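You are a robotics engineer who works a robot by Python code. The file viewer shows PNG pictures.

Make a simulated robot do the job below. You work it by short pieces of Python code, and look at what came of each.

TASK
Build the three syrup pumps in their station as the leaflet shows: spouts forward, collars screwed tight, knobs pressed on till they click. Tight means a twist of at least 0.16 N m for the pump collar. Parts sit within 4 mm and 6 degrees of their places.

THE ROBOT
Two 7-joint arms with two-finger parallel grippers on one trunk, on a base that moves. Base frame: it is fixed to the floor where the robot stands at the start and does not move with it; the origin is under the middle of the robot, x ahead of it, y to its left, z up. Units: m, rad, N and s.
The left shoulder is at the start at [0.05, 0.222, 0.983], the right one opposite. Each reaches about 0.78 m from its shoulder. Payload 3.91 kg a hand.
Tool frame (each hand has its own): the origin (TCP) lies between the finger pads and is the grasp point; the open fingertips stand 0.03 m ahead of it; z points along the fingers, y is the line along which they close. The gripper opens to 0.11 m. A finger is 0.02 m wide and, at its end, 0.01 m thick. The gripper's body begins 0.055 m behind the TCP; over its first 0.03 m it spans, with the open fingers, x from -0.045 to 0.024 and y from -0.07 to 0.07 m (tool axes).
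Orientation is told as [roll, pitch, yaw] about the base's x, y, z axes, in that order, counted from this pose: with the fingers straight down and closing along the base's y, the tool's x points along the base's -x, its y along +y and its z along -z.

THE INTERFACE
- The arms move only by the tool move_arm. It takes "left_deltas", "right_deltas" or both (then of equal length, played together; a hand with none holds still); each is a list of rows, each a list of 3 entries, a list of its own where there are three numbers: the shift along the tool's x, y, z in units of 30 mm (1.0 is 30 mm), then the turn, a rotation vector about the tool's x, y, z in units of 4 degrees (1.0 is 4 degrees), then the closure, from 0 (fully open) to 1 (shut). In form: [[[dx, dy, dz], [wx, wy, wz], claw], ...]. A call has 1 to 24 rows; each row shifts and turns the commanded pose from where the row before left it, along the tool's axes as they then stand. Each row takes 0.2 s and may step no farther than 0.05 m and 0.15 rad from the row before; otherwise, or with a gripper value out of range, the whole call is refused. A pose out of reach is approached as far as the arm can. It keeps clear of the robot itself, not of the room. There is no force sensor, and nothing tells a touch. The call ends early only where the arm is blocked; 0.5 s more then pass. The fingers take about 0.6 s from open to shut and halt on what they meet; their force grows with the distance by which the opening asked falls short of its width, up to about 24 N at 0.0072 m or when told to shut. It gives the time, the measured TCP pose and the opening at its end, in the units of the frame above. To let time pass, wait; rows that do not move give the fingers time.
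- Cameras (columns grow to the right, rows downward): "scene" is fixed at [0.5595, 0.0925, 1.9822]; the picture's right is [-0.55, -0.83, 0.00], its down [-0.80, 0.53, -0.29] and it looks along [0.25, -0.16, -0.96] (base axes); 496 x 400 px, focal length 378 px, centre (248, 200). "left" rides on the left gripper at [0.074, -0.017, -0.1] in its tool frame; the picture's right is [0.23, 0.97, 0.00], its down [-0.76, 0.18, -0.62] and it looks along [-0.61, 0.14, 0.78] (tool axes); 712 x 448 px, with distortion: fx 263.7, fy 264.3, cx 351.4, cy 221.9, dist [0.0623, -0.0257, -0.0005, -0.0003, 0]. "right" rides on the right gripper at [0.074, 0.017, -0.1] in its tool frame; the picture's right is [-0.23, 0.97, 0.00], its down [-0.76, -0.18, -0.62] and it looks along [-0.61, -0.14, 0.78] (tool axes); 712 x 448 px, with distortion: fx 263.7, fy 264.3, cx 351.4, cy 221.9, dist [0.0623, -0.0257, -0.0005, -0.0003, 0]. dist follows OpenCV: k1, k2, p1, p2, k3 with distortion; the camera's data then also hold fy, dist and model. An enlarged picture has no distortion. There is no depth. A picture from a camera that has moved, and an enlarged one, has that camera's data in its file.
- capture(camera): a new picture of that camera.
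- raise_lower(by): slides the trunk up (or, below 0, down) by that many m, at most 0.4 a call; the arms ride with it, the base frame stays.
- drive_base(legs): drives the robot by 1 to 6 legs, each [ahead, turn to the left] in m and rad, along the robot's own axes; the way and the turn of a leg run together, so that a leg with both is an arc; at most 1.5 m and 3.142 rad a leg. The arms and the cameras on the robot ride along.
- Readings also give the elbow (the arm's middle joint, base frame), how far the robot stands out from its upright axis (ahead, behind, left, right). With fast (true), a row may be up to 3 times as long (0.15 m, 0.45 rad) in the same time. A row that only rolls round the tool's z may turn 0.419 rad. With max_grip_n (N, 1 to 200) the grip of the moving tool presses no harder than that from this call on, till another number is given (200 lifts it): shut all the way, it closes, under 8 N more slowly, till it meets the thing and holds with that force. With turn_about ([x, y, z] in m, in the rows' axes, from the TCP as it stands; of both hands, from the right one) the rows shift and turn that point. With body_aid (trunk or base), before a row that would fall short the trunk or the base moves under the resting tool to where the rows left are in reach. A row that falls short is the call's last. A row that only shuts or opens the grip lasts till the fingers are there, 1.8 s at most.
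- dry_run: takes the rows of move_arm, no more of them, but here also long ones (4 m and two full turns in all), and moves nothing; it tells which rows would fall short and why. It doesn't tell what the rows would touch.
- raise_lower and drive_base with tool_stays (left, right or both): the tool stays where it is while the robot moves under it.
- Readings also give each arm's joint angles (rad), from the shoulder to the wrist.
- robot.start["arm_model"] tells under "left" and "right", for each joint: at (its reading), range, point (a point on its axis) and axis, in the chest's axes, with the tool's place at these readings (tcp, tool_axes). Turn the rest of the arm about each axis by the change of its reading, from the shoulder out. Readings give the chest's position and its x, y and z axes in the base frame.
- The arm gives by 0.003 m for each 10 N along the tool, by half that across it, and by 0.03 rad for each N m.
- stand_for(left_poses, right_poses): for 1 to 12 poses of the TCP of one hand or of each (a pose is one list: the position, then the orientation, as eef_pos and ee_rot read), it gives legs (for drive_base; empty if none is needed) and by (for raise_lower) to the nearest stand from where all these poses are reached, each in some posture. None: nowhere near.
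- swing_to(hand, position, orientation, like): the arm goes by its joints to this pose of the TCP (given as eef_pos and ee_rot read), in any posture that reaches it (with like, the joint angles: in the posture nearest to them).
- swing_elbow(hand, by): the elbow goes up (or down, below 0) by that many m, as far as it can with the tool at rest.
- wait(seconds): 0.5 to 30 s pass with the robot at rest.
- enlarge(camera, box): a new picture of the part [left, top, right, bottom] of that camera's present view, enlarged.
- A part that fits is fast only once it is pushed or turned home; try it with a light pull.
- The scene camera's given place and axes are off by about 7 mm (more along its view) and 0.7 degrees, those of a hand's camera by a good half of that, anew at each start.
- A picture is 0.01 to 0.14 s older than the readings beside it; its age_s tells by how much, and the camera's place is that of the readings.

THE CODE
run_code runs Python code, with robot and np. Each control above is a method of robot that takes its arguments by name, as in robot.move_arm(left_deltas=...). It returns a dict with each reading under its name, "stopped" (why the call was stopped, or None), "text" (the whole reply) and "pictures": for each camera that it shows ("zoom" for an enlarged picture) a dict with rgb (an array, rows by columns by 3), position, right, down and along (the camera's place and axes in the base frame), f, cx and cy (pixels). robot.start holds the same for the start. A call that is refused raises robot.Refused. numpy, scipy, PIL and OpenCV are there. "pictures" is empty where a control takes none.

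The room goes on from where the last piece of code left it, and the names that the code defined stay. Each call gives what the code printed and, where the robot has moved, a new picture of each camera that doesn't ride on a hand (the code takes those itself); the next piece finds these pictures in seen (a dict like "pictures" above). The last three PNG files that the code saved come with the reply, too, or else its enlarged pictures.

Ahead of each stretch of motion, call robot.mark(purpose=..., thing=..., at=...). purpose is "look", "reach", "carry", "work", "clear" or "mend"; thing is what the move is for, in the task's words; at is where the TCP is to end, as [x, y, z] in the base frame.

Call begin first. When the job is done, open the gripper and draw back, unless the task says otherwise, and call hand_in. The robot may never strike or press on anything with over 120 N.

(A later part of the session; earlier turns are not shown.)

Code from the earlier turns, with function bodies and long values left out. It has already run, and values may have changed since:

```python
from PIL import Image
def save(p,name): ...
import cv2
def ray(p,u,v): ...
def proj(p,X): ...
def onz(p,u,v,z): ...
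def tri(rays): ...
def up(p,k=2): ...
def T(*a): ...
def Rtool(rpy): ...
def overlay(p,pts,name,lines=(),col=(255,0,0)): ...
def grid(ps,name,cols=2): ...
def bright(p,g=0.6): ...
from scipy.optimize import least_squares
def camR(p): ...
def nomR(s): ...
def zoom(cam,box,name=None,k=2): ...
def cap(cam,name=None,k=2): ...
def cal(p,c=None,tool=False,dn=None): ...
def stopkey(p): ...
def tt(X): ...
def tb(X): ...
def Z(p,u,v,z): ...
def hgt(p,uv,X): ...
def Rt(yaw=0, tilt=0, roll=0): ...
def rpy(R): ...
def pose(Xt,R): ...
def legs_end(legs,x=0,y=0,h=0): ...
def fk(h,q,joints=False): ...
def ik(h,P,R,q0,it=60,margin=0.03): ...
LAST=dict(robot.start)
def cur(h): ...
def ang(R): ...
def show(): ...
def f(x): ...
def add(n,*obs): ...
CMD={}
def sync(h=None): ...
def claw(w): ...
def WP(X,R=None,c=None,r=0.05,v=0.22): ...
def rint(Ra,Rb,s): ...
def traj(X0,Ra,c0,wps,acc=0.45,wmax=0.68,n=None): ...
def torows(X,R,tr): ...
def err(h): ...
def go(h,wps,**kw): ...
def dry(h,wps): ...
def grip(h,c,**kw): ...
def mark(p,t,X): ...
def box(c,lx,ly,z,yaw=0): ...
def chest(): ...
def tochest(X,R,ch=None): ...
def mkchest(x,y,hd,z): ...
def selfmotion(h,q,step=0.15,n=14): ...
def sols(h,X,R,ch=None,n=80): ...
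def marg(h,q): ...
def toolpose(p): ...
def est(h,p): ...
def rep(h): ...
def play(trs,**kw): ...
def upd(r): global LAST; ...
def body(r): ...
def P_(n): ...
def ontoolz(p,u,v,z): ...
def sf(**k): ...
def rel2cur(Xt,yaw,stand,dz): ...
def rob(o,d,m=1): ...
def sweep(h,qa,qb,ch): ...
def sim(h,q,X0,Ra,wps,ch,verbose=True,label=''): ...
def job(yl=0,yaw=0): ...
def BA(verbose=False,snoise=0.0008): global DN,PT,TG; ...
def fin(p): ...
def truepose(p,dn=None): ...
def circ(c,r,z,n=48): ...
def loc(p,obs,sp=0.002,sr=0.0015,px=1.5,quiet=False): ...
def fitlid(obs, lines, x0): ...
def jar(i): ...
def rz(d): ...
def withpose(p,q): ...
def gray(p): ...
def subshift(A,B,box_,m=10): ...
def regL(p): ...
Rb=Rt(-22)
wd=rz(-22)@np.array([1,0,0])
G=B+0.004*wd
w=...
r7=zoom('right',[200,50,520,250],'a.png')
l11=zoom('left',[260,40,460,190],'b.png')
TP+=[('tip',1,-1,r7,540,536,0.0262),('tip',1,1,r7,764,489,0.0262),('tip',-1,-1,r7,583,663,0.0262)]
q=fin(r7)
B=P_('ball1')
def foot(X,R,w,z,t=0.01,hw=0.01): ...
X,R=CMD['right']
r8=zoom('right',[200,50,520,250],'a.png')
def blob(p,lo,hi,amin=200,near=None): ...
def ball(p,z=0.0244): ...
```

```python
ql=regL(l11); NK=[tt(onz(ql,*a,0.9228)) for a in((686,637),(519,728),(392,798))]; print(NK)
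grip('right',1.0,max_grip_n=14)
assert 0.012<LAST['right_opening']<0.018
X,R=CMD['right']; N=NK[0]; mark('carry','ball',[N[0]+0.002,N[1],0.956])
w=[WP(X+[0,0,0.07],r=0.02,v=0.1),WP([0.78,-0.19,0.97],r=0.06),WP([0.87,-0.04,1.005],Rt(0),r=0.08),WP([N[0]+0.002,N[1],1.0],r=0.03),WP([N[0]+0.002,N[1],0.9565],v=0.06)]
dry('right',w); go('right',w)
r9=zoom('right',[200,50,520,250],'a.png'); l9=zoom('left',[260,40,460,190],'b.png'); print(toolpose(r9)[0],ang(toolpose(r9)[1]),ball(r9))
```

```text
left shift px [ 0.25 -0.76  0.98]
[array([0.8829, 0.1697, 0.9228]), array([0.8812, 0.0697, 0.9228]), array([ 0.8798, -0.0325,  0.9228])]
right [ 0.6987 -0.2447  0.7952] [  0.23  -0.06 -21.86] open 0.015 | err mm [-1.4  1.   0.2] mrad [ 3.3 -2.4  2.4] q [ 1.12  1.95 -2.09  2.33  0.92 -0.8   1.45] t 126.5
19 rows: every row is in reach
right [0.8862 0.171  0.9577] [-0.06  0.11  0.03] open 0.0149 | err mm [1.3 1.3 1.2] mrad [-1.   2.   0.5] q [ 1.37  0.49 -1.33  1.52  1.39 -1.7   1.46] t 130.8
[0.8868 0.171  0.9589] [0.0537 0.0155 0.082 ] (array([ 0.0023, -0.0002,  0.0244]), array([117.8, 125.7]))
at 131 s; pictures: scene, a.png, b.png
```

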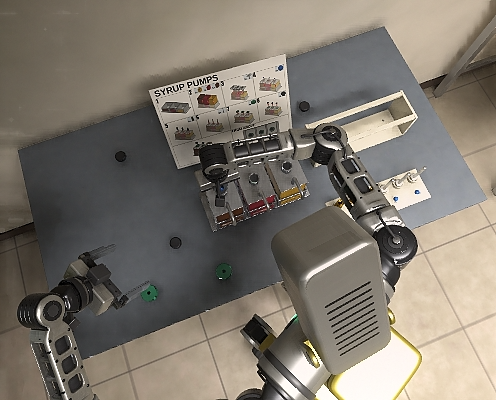

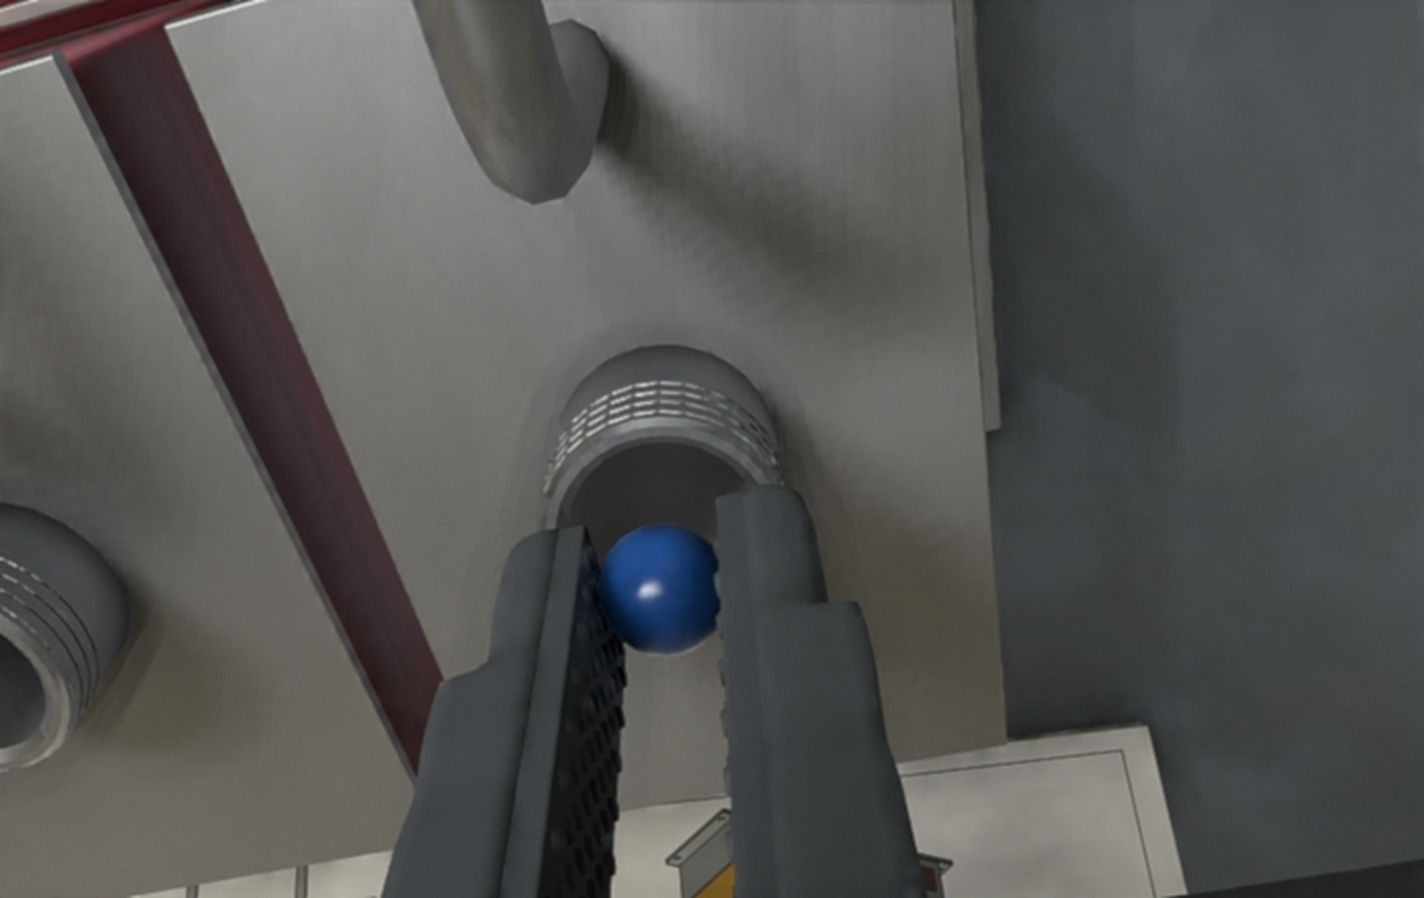

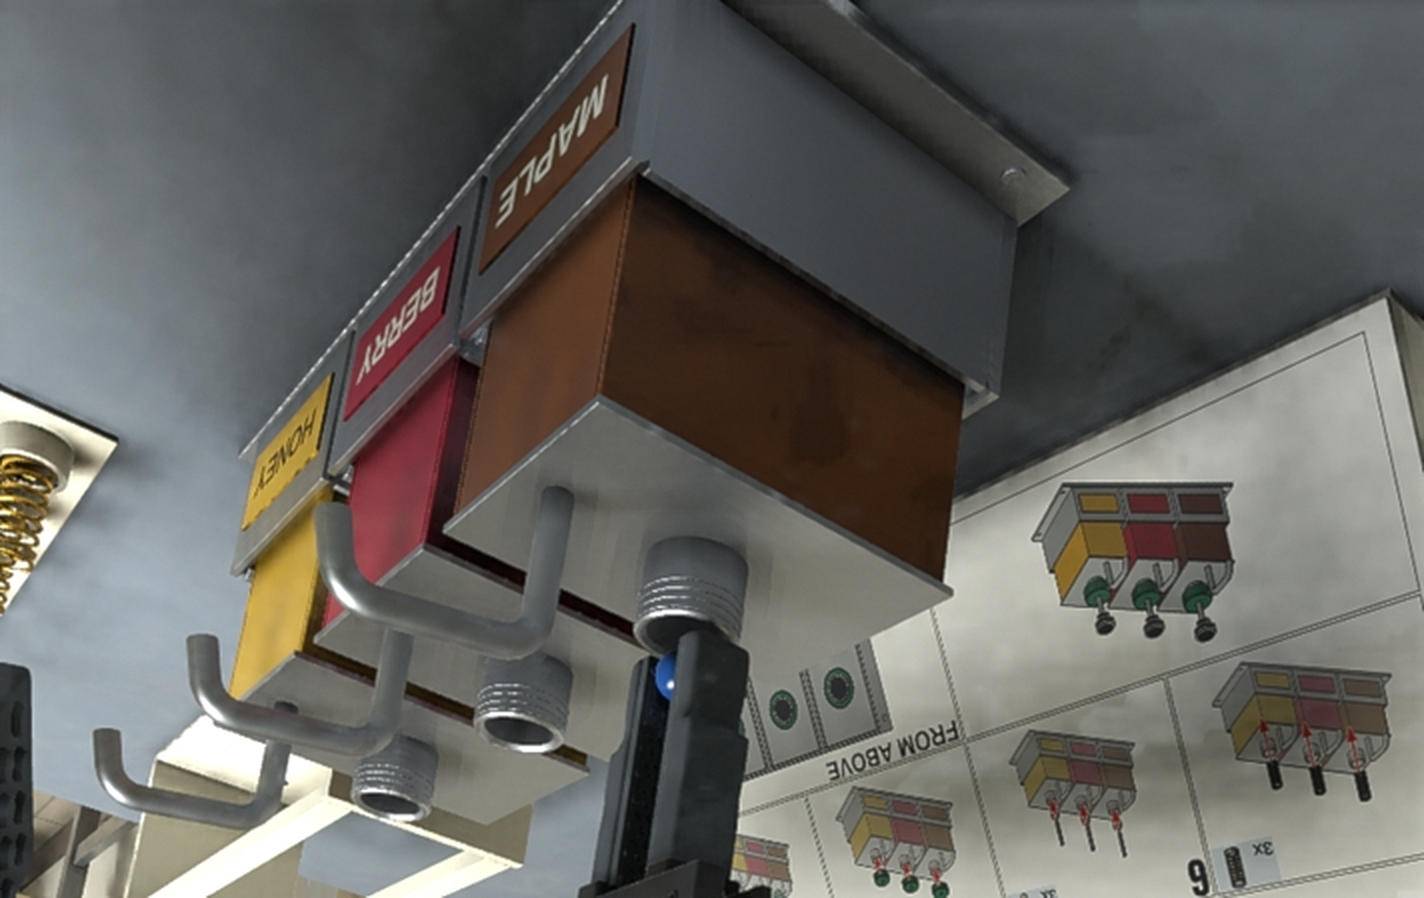

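```python
from scipy.ndimage import map_coordinates,gaussian_filter
def edgefit(q,c0,r,ax,arcs,pol=1,fixz=True,search=14,name=None,extra=(),it=3,fitr=False,chan=None,quiet=False):
    # q: calibrated picture; c0: centre guess in q's frame; ax: 3x3 with the circle's plane in its first two columns; pol +1: brighter outside
    G=gaussian_filter(gray(q) if chan is None else chan.astype(np.float32),1.2); A=np.concatenate([np.radians(np.arange(a,b,3.)) for a,b in arcs]); x=np.array([0,0,0,0.])
    def pts(x,A=A,k=1): return np.array(c0)+ax@x[:3]+k*(r+x[3])*(np.outer(np.cos(A),ax[:,0])+np.outer(np.sin(A),ax[:,1]))
    for i in range(it):
        uv=proj(q,pts(x)); tg=proj(q,pts(x,A+0.01))-uv; n=np.stack([tg[:,1],-tg[:,0]],1); n/=np.linalg.norm(n,axis=1)[:,None]; n*=np.sign(((proj(q,pts(x,k=1.05))-uv)*n).sum(1))[:,None]
        S=np.arange(-search,search+.01,0.25)/(1 if i==0 else 2); P=uv[:,None]+n[:,None]*S[None,:,None]
        g=pol*np.gradient(map_coordinates(G,[P[...,1]-0.5,P[...,0]-0.5],order=1,mode='nearest'),axis=1); j=g.argmax(1); E=P[np.arange(len(A)),j]; wt=np.clip(g.max(1)/np.median(g.max(1)),0,1)
        def res(x): return np.concatenate([((proj(q,pts(x))-E)*n).sum(1)*wt,[x[2]*(1e6 if fixz else 100),x[3]*(100 if fitr else 1e6)]])
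        s=least_squares(res,x,x_scale=1e-3,loss='cauchy',f_scale=1.0); x=s.x
    c=np.array(c0)+ax@x[:3]
    if not quiet: print('circle',c,'r',round(r+x[3],4),'med res',np.round(np.median(np.abs(s.fun[:-2])),2))
    if name:
        im=np.array(q['rgb']).astype('uint8').copy()
        for L in [pts(x,np.linspace(0,2*np.pi,60))]+list(extra): cv2.polylines(im,[np.round((proj(q,np.array(L))-0.5)*8).astype(np.int32)],False,(0,255,255),1,cv2.LINE_AA,3)
        for e in E: cv2.circle(im,(int(e[0]),int(e[1])),1,(255,0,0),-1)
        Image.fromarray(im).save(name)
    return c
I3=np.eye(3)
qt=cal(r9,tool=True)
c=edgefit(qt,[0.003,0,0.0355],0.0125,I3,[(-60,65)],name='a.png',search=20)
c=edgefit(qt,c,0.0125,I3,[(-60,65)],fixz=False)
```

```text
circle [0.0042 0.0002 0.0355] r 0.0125 med res 1.5
circle [0.0098 0.002  0.0217] r 0.0125 med res 0.16
at 131 s; pictures: a.png
```

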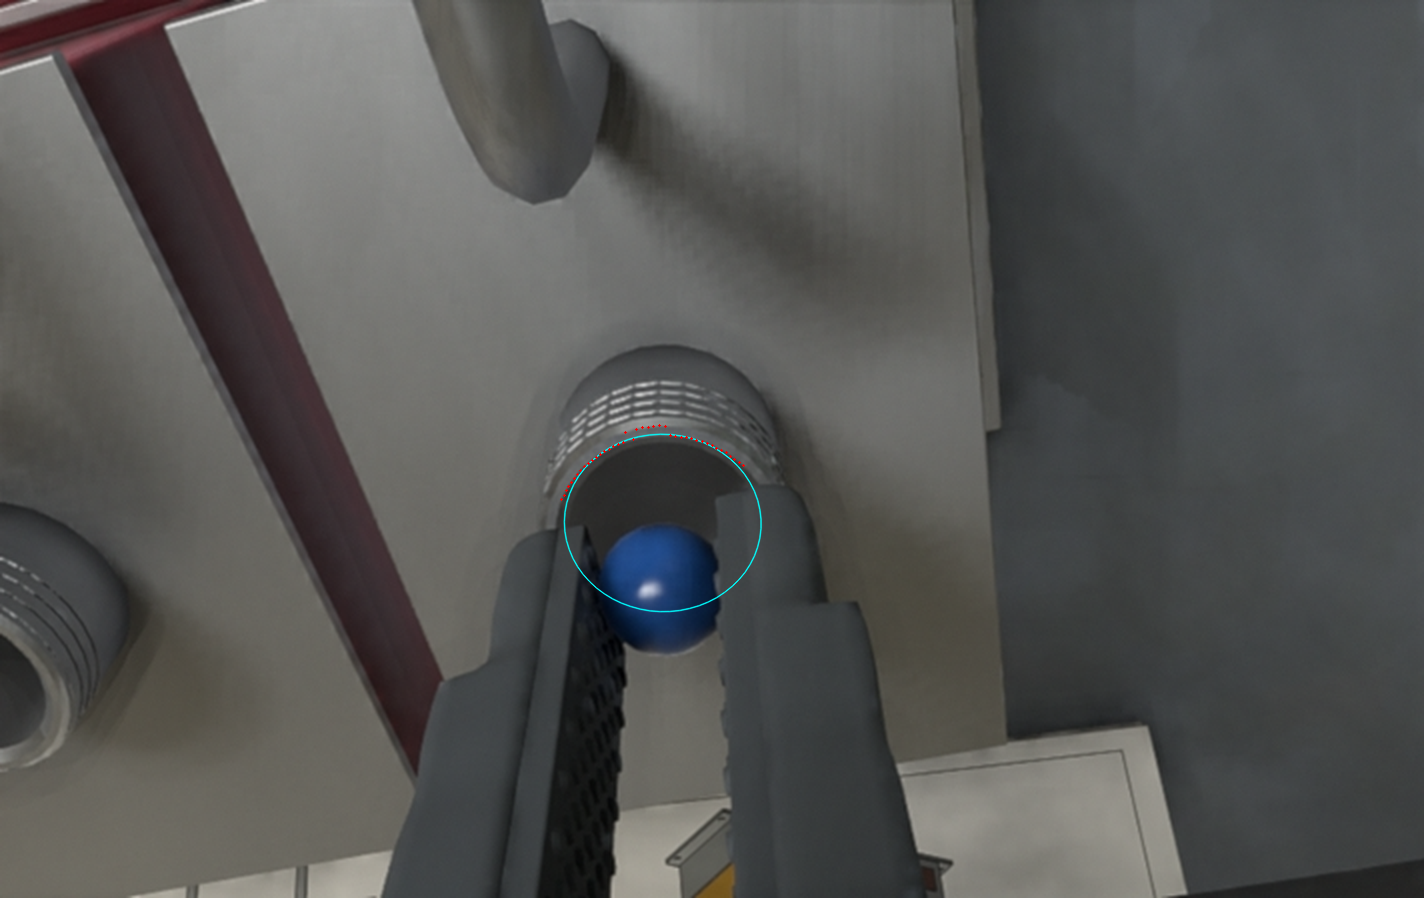

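```python
X,R=CMD['right']
play({'right':[dict(X=X+[-0.0005,0,-0.002],R=R,c=1.0),dict(X=X+[-0.0005,0,-0.002],R=R,c=1.0)]})
grip('right',claw(0.026))
r9=zoom('right',[200,50,520,250],'a.png'); s9=zoom('scene',[190,140,320,240],'b.png')
```

```text
right [0.8854 0.1707 0.9571] [-0.06  0.11  0.03] open 0.0149 | err mm [0.9 1.  2.6] mrad [-1.   2.   0.5] q [ 1.37  0.49 -1.33  1.53  1.39 -1.7   1.46] t 131.3
right [0.8853 0.1708 0.9569] [-0.06  0.11  0.03] open 0.0256 | err mm [0.8 1.1 2.4] mrad [-1.   2.   0.5] q [ 1.37  0.49 -1.33  1.53  1.39 -1.7   1.46] t 131.9
at 133 s; pictures: scene, a.png, b.png
```

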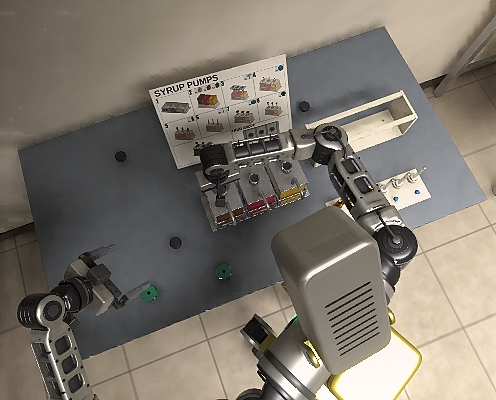

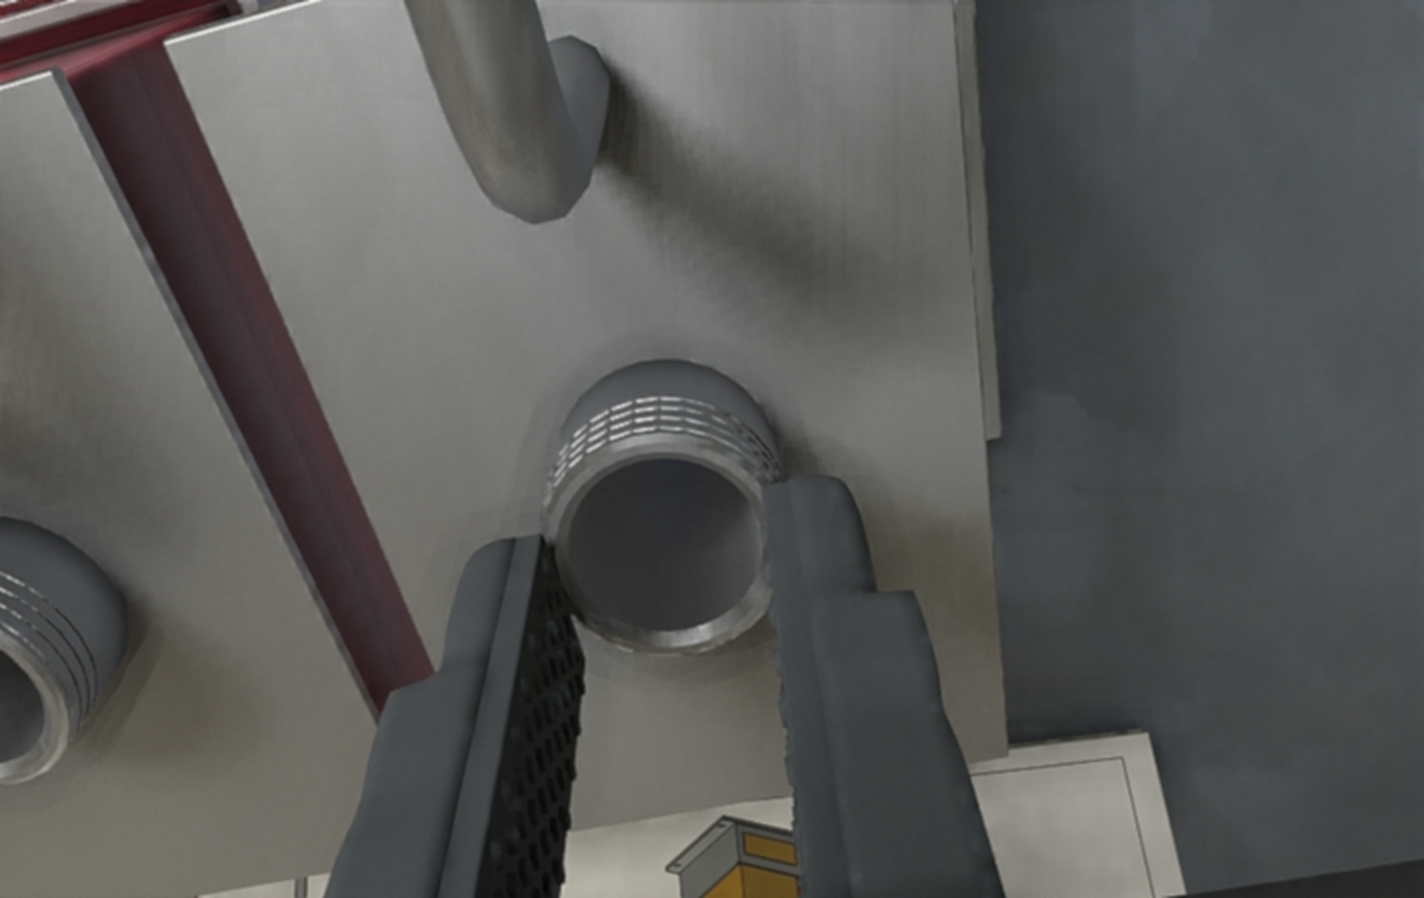

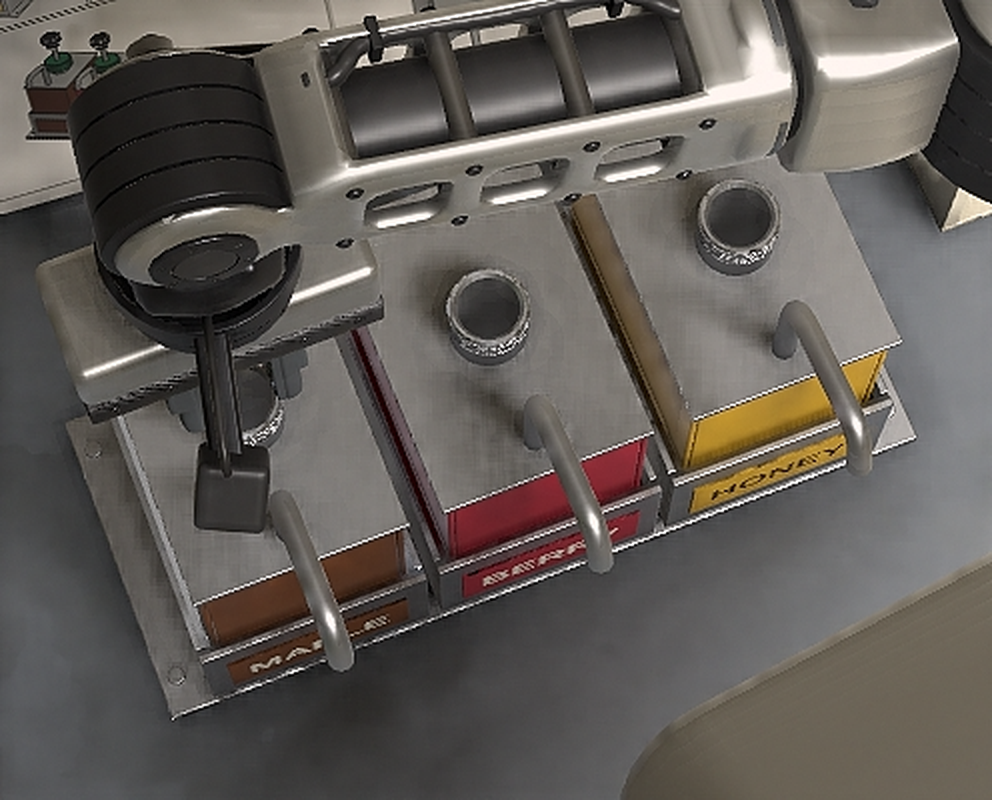

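```python
def tcp_for(P,R,off): return np.array(P)-tt(R@np.array(off))
X,R=CMD['right']; Rb=Rt(0,10); G=tcp_for(P_('ball2'),Rb,[0.001,0,0.025])+[0.001,0,0]; print(G)
w=[WP([X[0],X[1],1.0],r=0.03,v=0.14),WP([0.85,-0.1,1.0],r=0.08),WP([0.76,-0.3,0.95],r=0.06),WP([G[0],G[1],0.915],Rb,r=0.03),WP(G+[0,0,0.03],r=0.01,v=0.1),WP(G,v=0.05)]
dry('right',w)
mark('reach','ball',G); go('right',w)
r8=zoom('right',[200,50,520,250],'a.png'); print(toolpose(r8)[0],ang(toolpose(r8)[1]),ball(r8,0.025))
```

```text
[ 0.6902 -0.3655  0.7973]
23 rows: every row is in reach
right [ 0.6898 -0.3623  0.7991] [-0.11 -9.85  0.37] open 0.0256 | err mm [-0.4  3.2  1.8] mrad [-2.   2.5  6.1] q [ 1.12  2.24 -2.19  2.12  1.08 -0.45  0.55] t 137.9
[ 0.6896 -0.3631  0.7989] [-0.1278 -9.7804  0.1643] (array([ 0.0023, -0.0041,  0.025 ]), array([110.7, 121.6]))
at 138 s; pictures: scene, a.png
```

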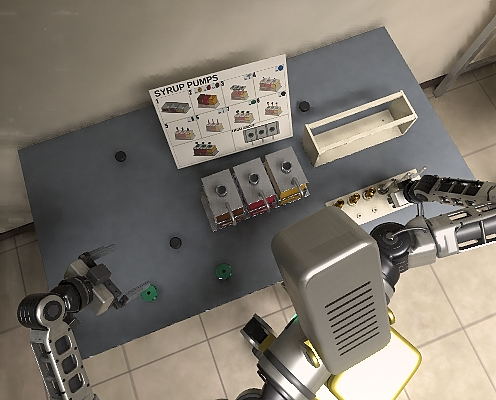

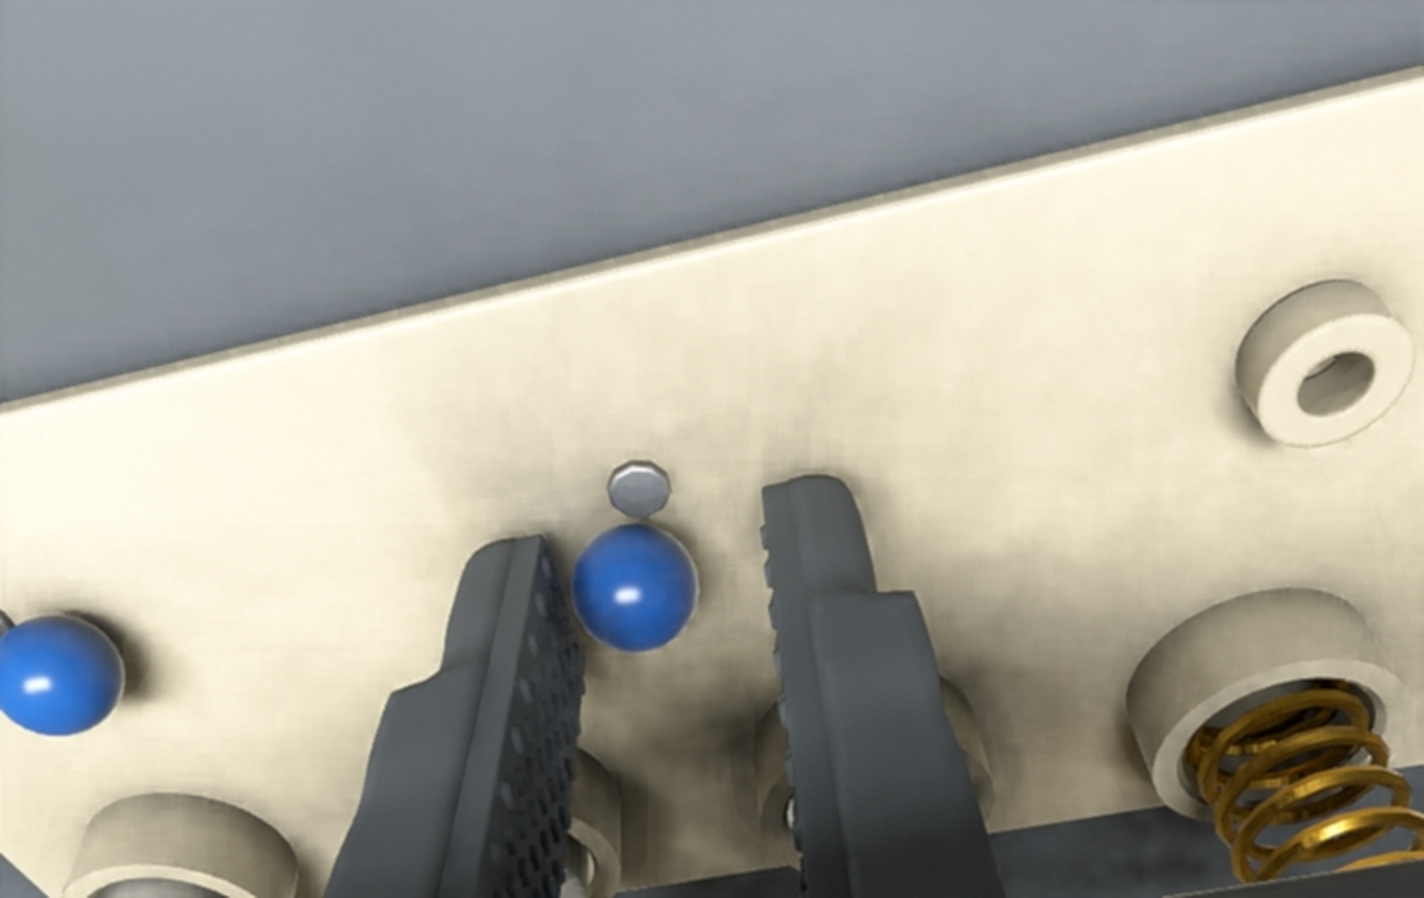

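```python
q=loc(r8,[('ring3',1335,384),('ball2',634,587),('ball3',57,675)]); Xt,Rr=truepose(r8); o=Rr.T@tb(P_('ball2')-Xt); print(o)
d=tt(Rr@(o-[0.001,0,0.0245])); print(d); assert np.abs(d).max()<0.005
X,R=CMD['right']
play({'right':[dict(X=X+d*0.5,R=R,c=claw(0.026)),dict(X=X+d*0.9,R=R,c=claw(0.026))]})
r8=zoom('right',[200,50,520,250],'a.png'); print(ball(r8))
```

```text
loc right TCP [ 0.6892 -0.3613  0.7994] [-0.18 -9.78  0.27] shift mm [-0.5  1.7  0.5] mrad [-0.9 -0.   1.7] res px [ 0.  -1.5 -0.6  0.5  0.7  1.2]
[ 0.0013 -0.0041  0.0271]
[ 0.0002 -0.0041 -0.0026]
right [ 0.6895 -0.367   0.7943] [-0.17 -9.91  0.2 ] open 0.0256 | err mm [-0.9  2.2 -0.6] mrad [-3.   1.5  2.9] q [ 1.11  2.23 -2.19  2.1   1.09 -0.43  0.54] t 138.7
(array([-0.0001,  0.0008,  0.0244]), array([114.3, 121.4]))
at 139 s; pictures: scene, a.png
```

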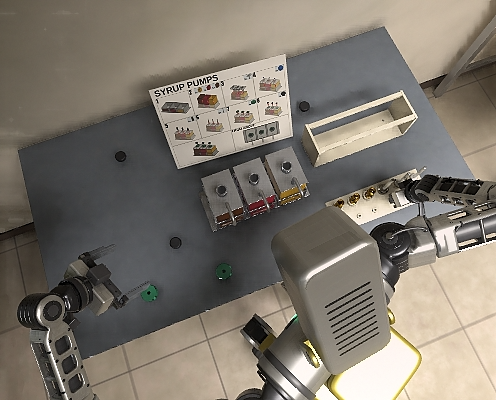

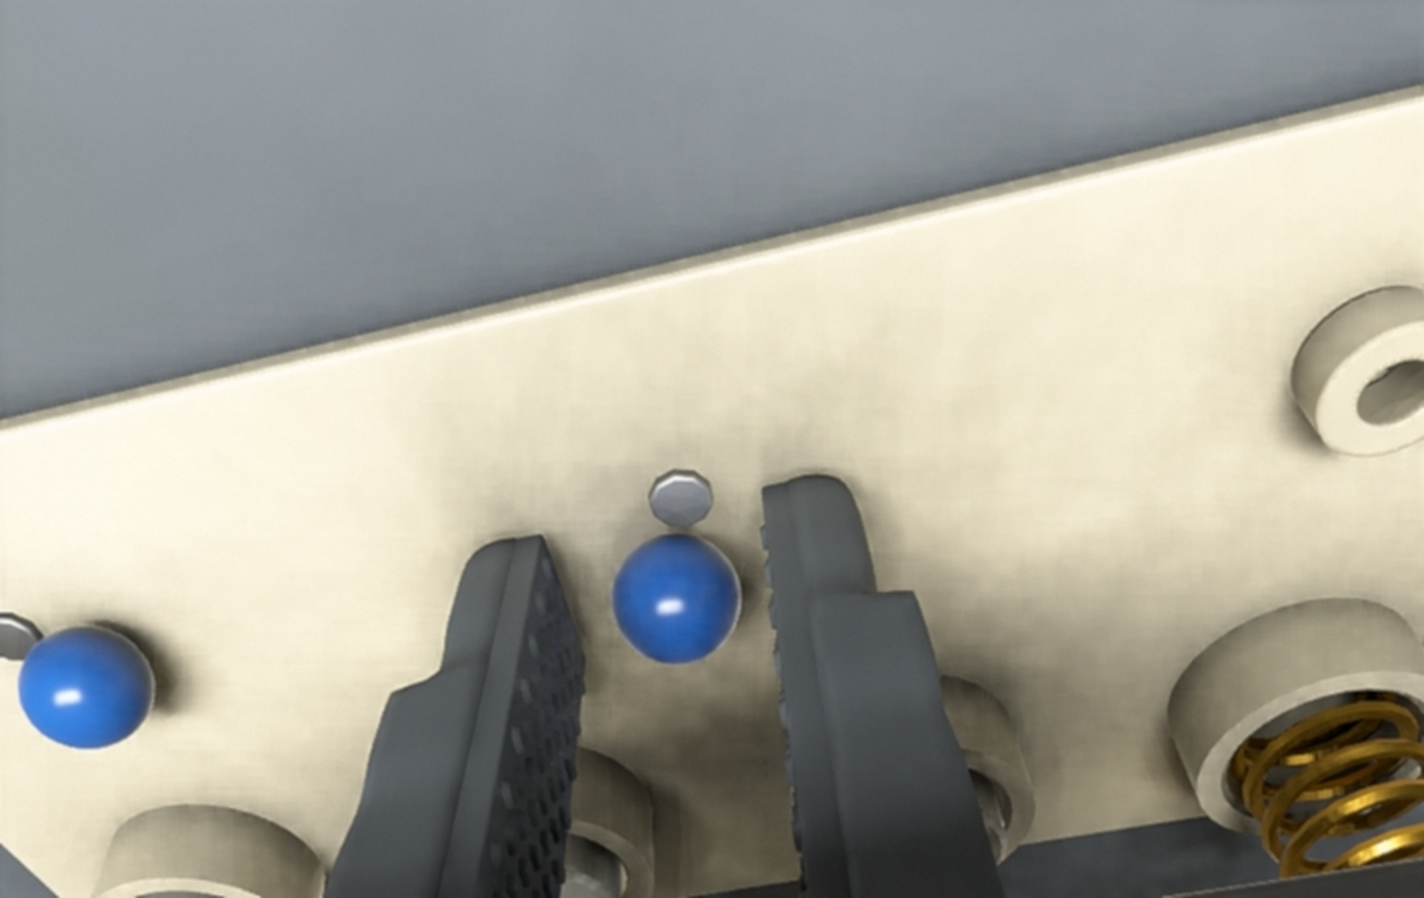

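```python
NK=[np.array([0.8826,0.1697,0.9225]),np.array([0.8826,0.0663,0.9225]),np.array([0.8833,-0.039,0.9225])]
grip('right',1.0)
assert 0.012<LAST['right_opening']<0.018
X,R=CMD['right']; N=NK[1]; mark('carry','ball',[N[0],N[1],0.956])
w=[WP(X+[0,0,0.115],r=0.03,v=0.12),WP([0.76,-0.29,0.96],r=0.06),WP([0.87,-0.08,1.005],Rt(0),r=0.08),WP([N[0]+0.0005,N[1],1.0],r=0.03),WP([N[0]+0.0005,N[1],0.9555],v=0.06)]
dry('right',w); go('right',w)
r9=zoom('right',[200,50,520,250]); b=ball(r9)[0]; print(toolpose(r9)[0],ang(toolpose(r9)[1]),b)
def tcirc(c,r,n=48): return [np.array([c[0]+r*np.cos(a),c[1]+r*np.sin(a),c[2]]) for a in np.linspace(0,2*np.pi,n+1)]
overlay(cal(r9,tool=True),[],'a.png',[tcirc([b[0],0,0.0355],0.0125),tcirc([b[0],0,0.0345+0.024],0.016)])
```

```text
right [ 0.6897 -0.3669  0.7943] [-0.17 -9.97 -0.03] open 0.0148 | err mm [-0.7  2.2 -0.6] mrad [-3.   0.5 -1.1] q [ 1.11  2.23 -2.2   2.1   1.09 -0.43  0.54] t 139.8
20 rows: every row is in reach
right [0.8831 0.067  0.9553] [-0.06  0.   -0.15] open 0.0147 | err mm [-0.   0.7 -0.2] mrad [-1.   0.  -2.5] q [ 1.26  0.82 -1.22  1.82  1.4  -1.73  1.41] t 144.3
[0.8827 0.0668 0.9561] [ 0.0141  0.0593 -0.0859] [ 0.0008 -0.0002  0.0244]
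at 144 s; pictures: scene, a.png
```

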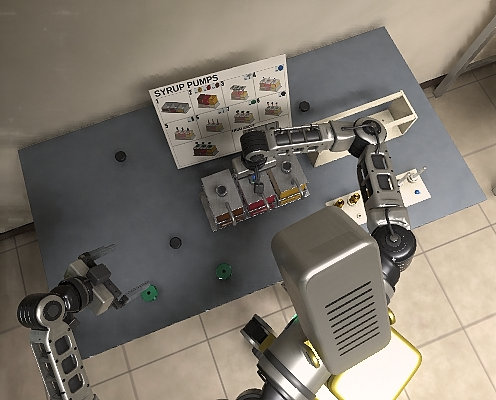

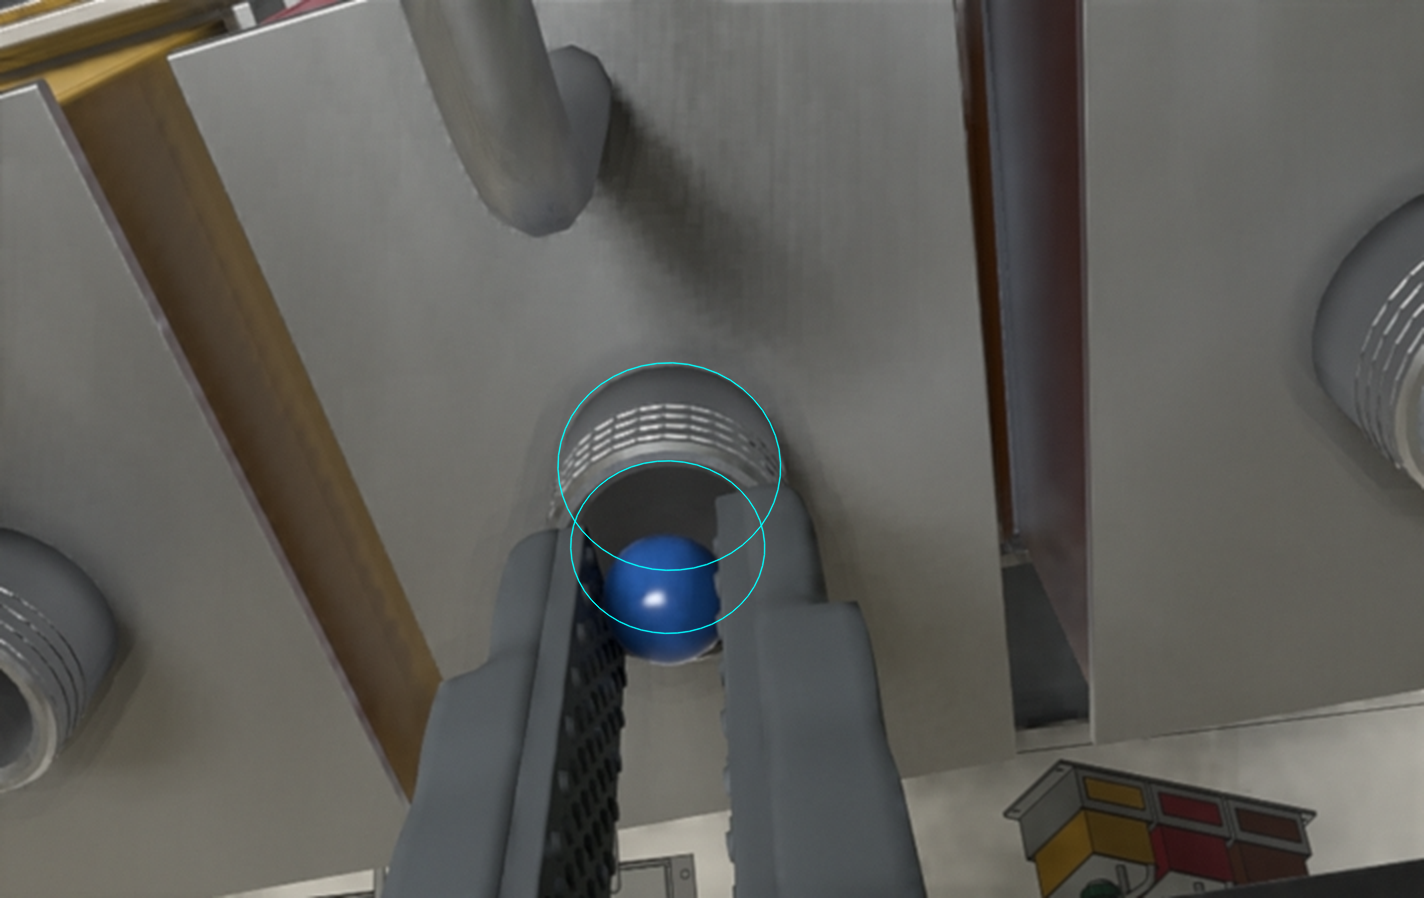

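```python
grip('right',claw(0.026))
r9=zoom('right',[200,50,520,250],'a.png'); RB2=r9
X,R=CMD['right']; Rb=Rt(0,10); G=tcp_for(P_('ball3'),Rb,[0.001,0,0.0245])+[0.0005,-0.002,0]; print(G)
w=[WP([X[0],X[1],1.0],r=0.03,v=0.14),WP([0.85,-0.15,1.0],r=0.08),WP([0.76,-0.37,0.955],r=0.06),WP([G[0],G[1],0.915],Rb,r=0.03),WP(G+[0,0,0.05],r=0.01,v=0.12),WP(G+[0,0,0.018],v=0.07)]
dry('right',w)
mark('reach','ball',G); go('right',w)
r8=zoom('right',[200,50,520,250],'b.png'); print(toolpose(r8)[0],ang(toolpose(r8)[1]),ball(r8,0.043))
```

```text
right [0.8829 0.0669 0.955 ] [-0.06  0.   -0.15] open 0.0257 | err mm [-0.2  0.6 -0.5] mrad [-1.   0.  -2.5] q [ 1.26  0.82 -1.22  1.82  1.39 -1.73  1.41] t 144.9
[ 0.6858 -0.4441  0.7967]
20 rows: every row is in reach
right [ 0.6839 -0.4435  0.8151] [ -0.06 -10.03   0.14] open 0.0257 | err mm [-1.9  0.6  0.4] mrad [-1.  -0.5  2.3] q [ 1.14  2.33 -2.15  1.88  1.69 -0.47 -0.16] t 150.3
[ 0.6837 -0.444   0.815 ] [-0.1064 -9.849   0.1706] (array([0.0027, 0.0007, 0.043 ]), array([106. , 110.3]))
at 150 s; pictures: scene, a.png, b.png
```

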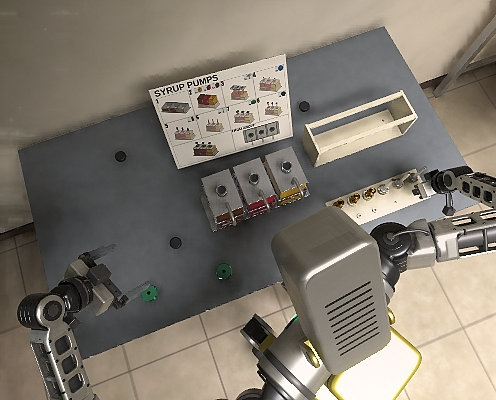

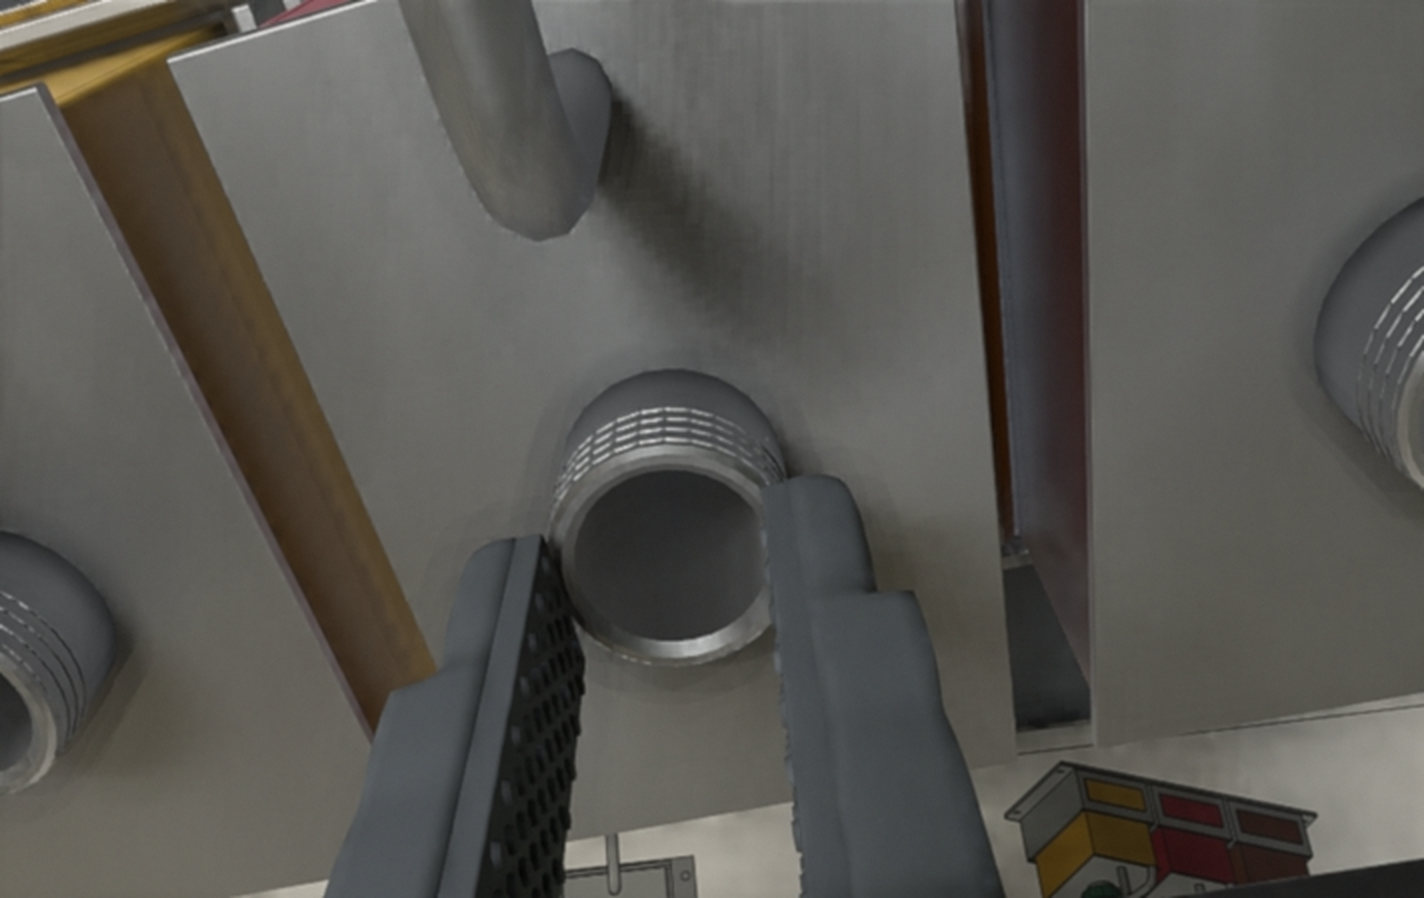

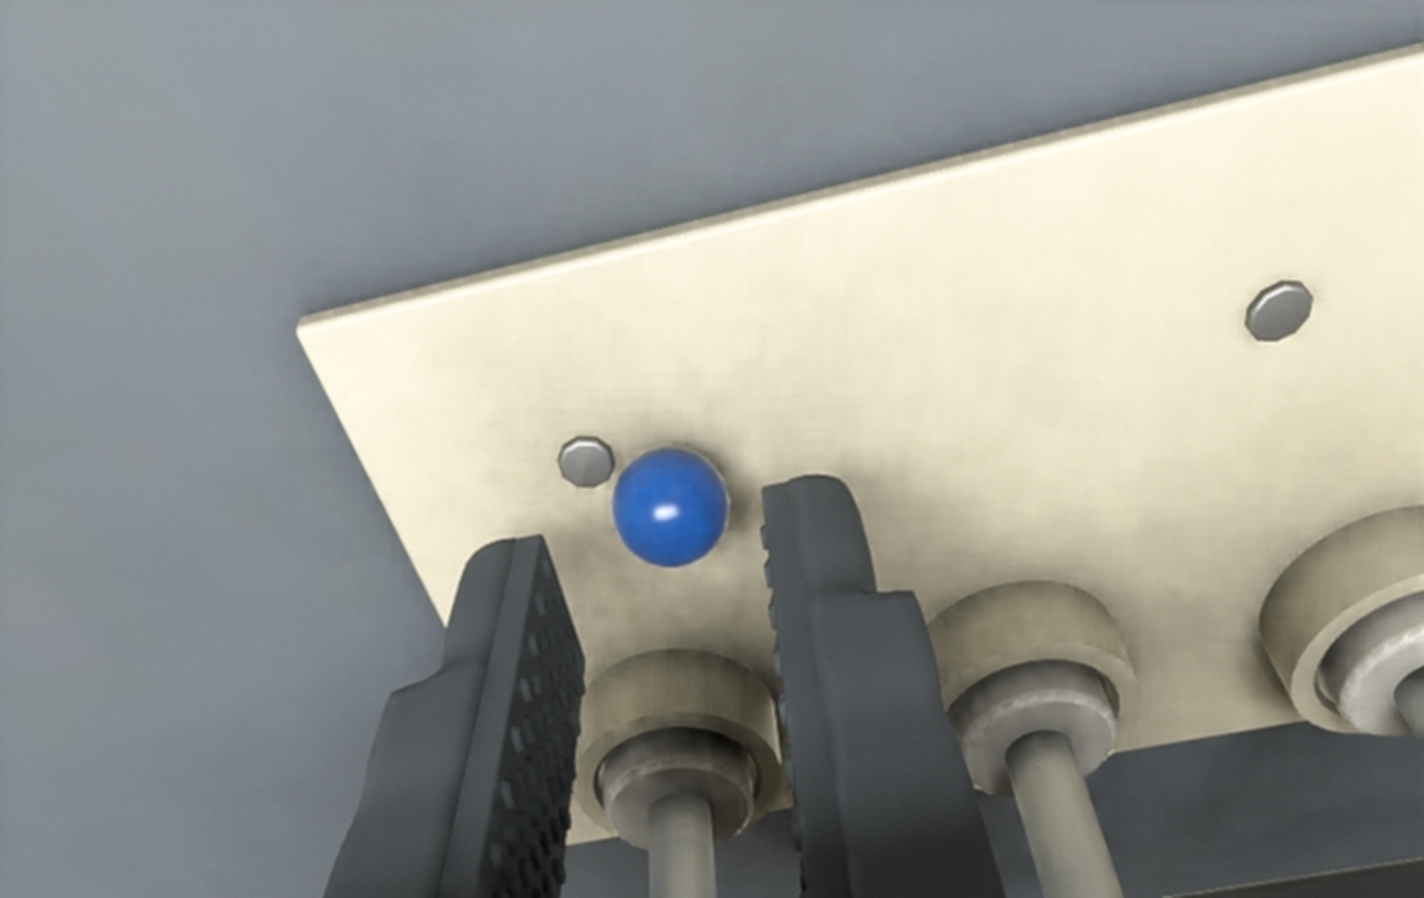

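```python
X,R=CMD['right']
go('right',[WP(X+[0.001,0.0006,-0.018],v=0.05)])
r8=zoom('right',[200,50,520,250],'b.png'); b=ball(r8)[0]; print(b); assert abs(b[0])<0.004 and abs(b[1])<0.0025
grip('right',1.0)
assert 0.012<LAST['right_opening']<0.018
X,R=CMD['right']; N=NK[2]; mark('carry','ball',[N[0],N[1],0.956])
w=[WP(X+[0,0,0.115],r=0.03,v=0.12),WP([0.76,-0.37,0.96],r=0.06),WP([0.87,-0.15,1.0],Rt(0),r=0.07),WP([N[0]+b[0],N[1],1.0],r=0.03),WP([N[0]+b[0],N[1],0.9555],v=0.06)]
dry('right',w); go('right',w)
r9=zoom('right',[200,50,520,250]); b=ball(r9)[0]; print(toolpose(r9)[0],ang(toolpose(r9)[1]),b)
overlay(cal(r9,tool=True),[],'a.png',[tcirc([b[0],0,0.0355],0.0125),tcirc([b[0],0,0.0345+0.024],0.016)])
```

```text
right [ 0.689  -0.4422  0.7979] [ -0.   -10.03   0.14] open 0.0257 | err mm [2.2 1.3 1.2] mrad [ 0.  -0.5  2.5] q [ 1.17  2.27 -2.2   1.84  1.66 -0.43 -0.12] t 151.1
[ 0.0042 -0.0008  0.0244]
Traceback (most recent call last):
  File "code87", line 4, in <module>
    r8=zoom('right',[200,50,520,250],'b.png'); b=ball(r8)[0]; print(b); assert abs(b[0])<0.004 and abs(b[1])<0.0025
                                                                               ^^^^^^^^^^^^^^^^^^^^^^^^^^^^^^^^^^^^
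AssertionError
at 151 s; pictures: scene, b.png
```

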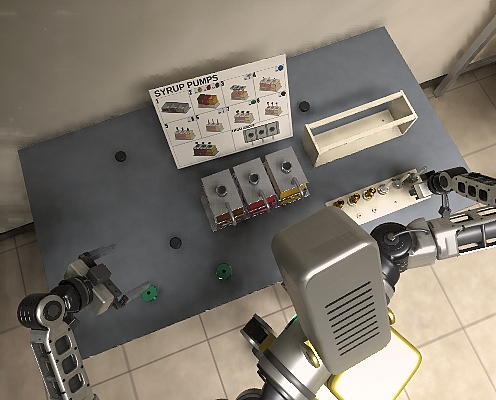

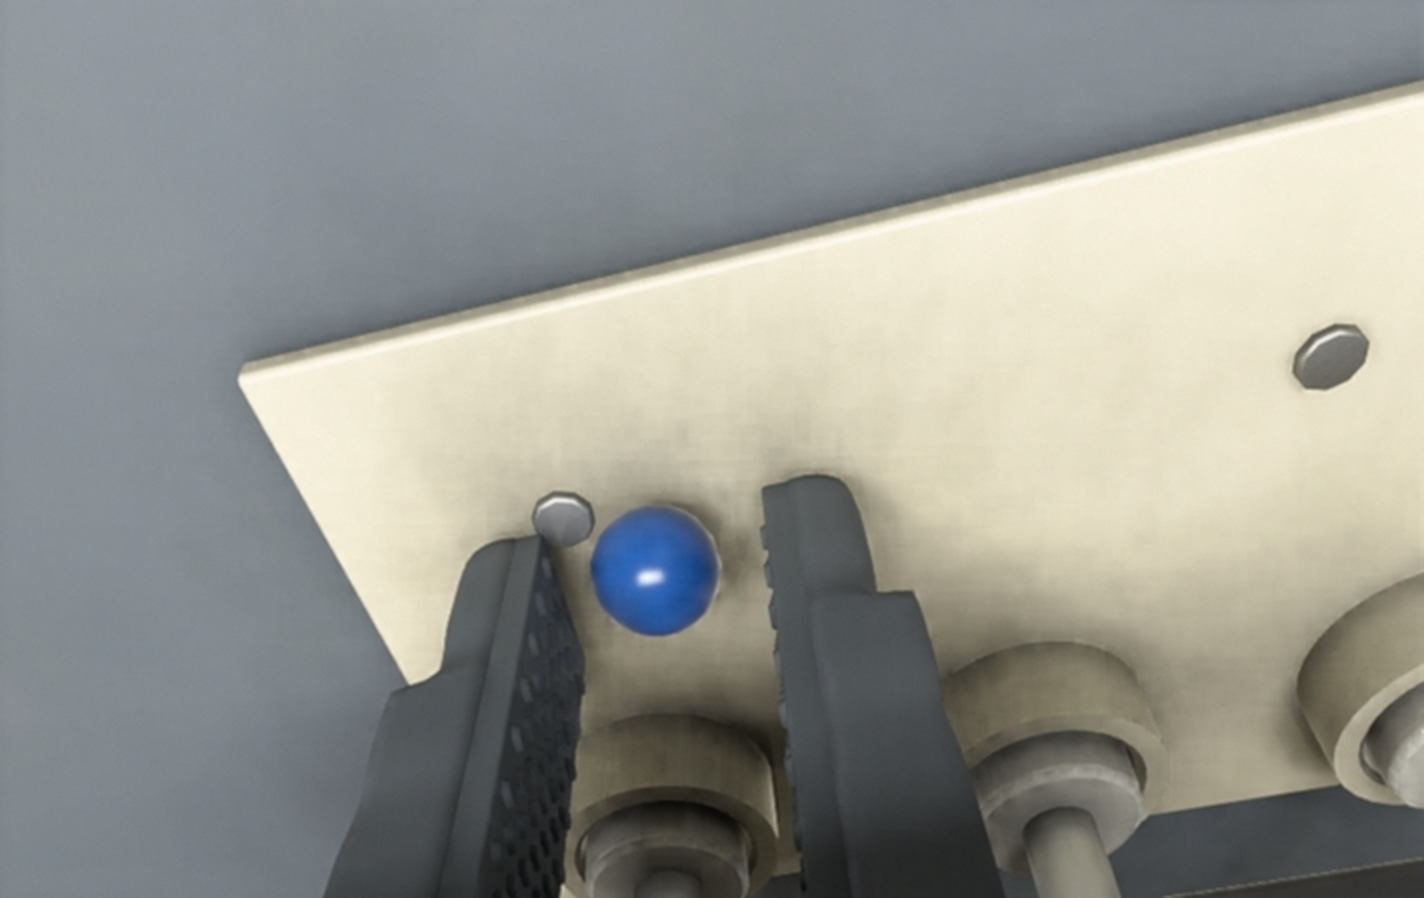

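```python
grip('right',1.0)
assert 0.012<LAST['right_opening']<0.018
X,R=CMD['right']; N=NK[2]; mark('carry','ball',[N[0]+b[0],N[1],0.956])
w=[WP(X+[0,0,0.115],r=0.03,v=0.12),WP([0.76,-0.37,0.96],r=0.06),WP([0.87,-0.15,1.0],Rt(0),r=0.07),WP([N[0]+b[0],N[1],1.0],r=0.03),WP([N[0]+b[0],N[1],0.9558],v=0.06)]
dry('right',w); go('right',w)
r9=zoom('right',[200,50,520,250]); b=ball(r9)[0]; print(toolpose(r9)[0],ang(toolpose(r9)[1]),b)
overlay(cal(r9,tool=True),[],'a.png',[tcirc([b[0],0,0.0355],0.0125),tcirc([b[0],0,0.0345+0.024],0.016)])
```

```text
right [ 0.6888 -0.4423  0.7981] [ -0.06 -10.03   0.14] open 0.0148 | err mm [2.  1.3 1.4] mrad [-1.  -0.5  2.3] q [ 1.17  2.27 -2.2   1.84  1.66 -0.43 -0.12] t 152.0
19 rows: every row is in reach
right [ 0.8873 -0.0386  0.9589] [-0.06  0.11  0.03] open 0.0147 | err mm [-0.1  0.4  3.1] mrad [-1.   2.   0.5] q [ 0.92  1.09 -0.81  1.97  1.36 -1.83  1.21] t 156.5
[ 0.8875 -0.0364  0.9597] [-0.1917  0.1082  0.0484] [ 0.0047 -0.0001  0.0244]
at 156 s; pictures: scene, a.png
```

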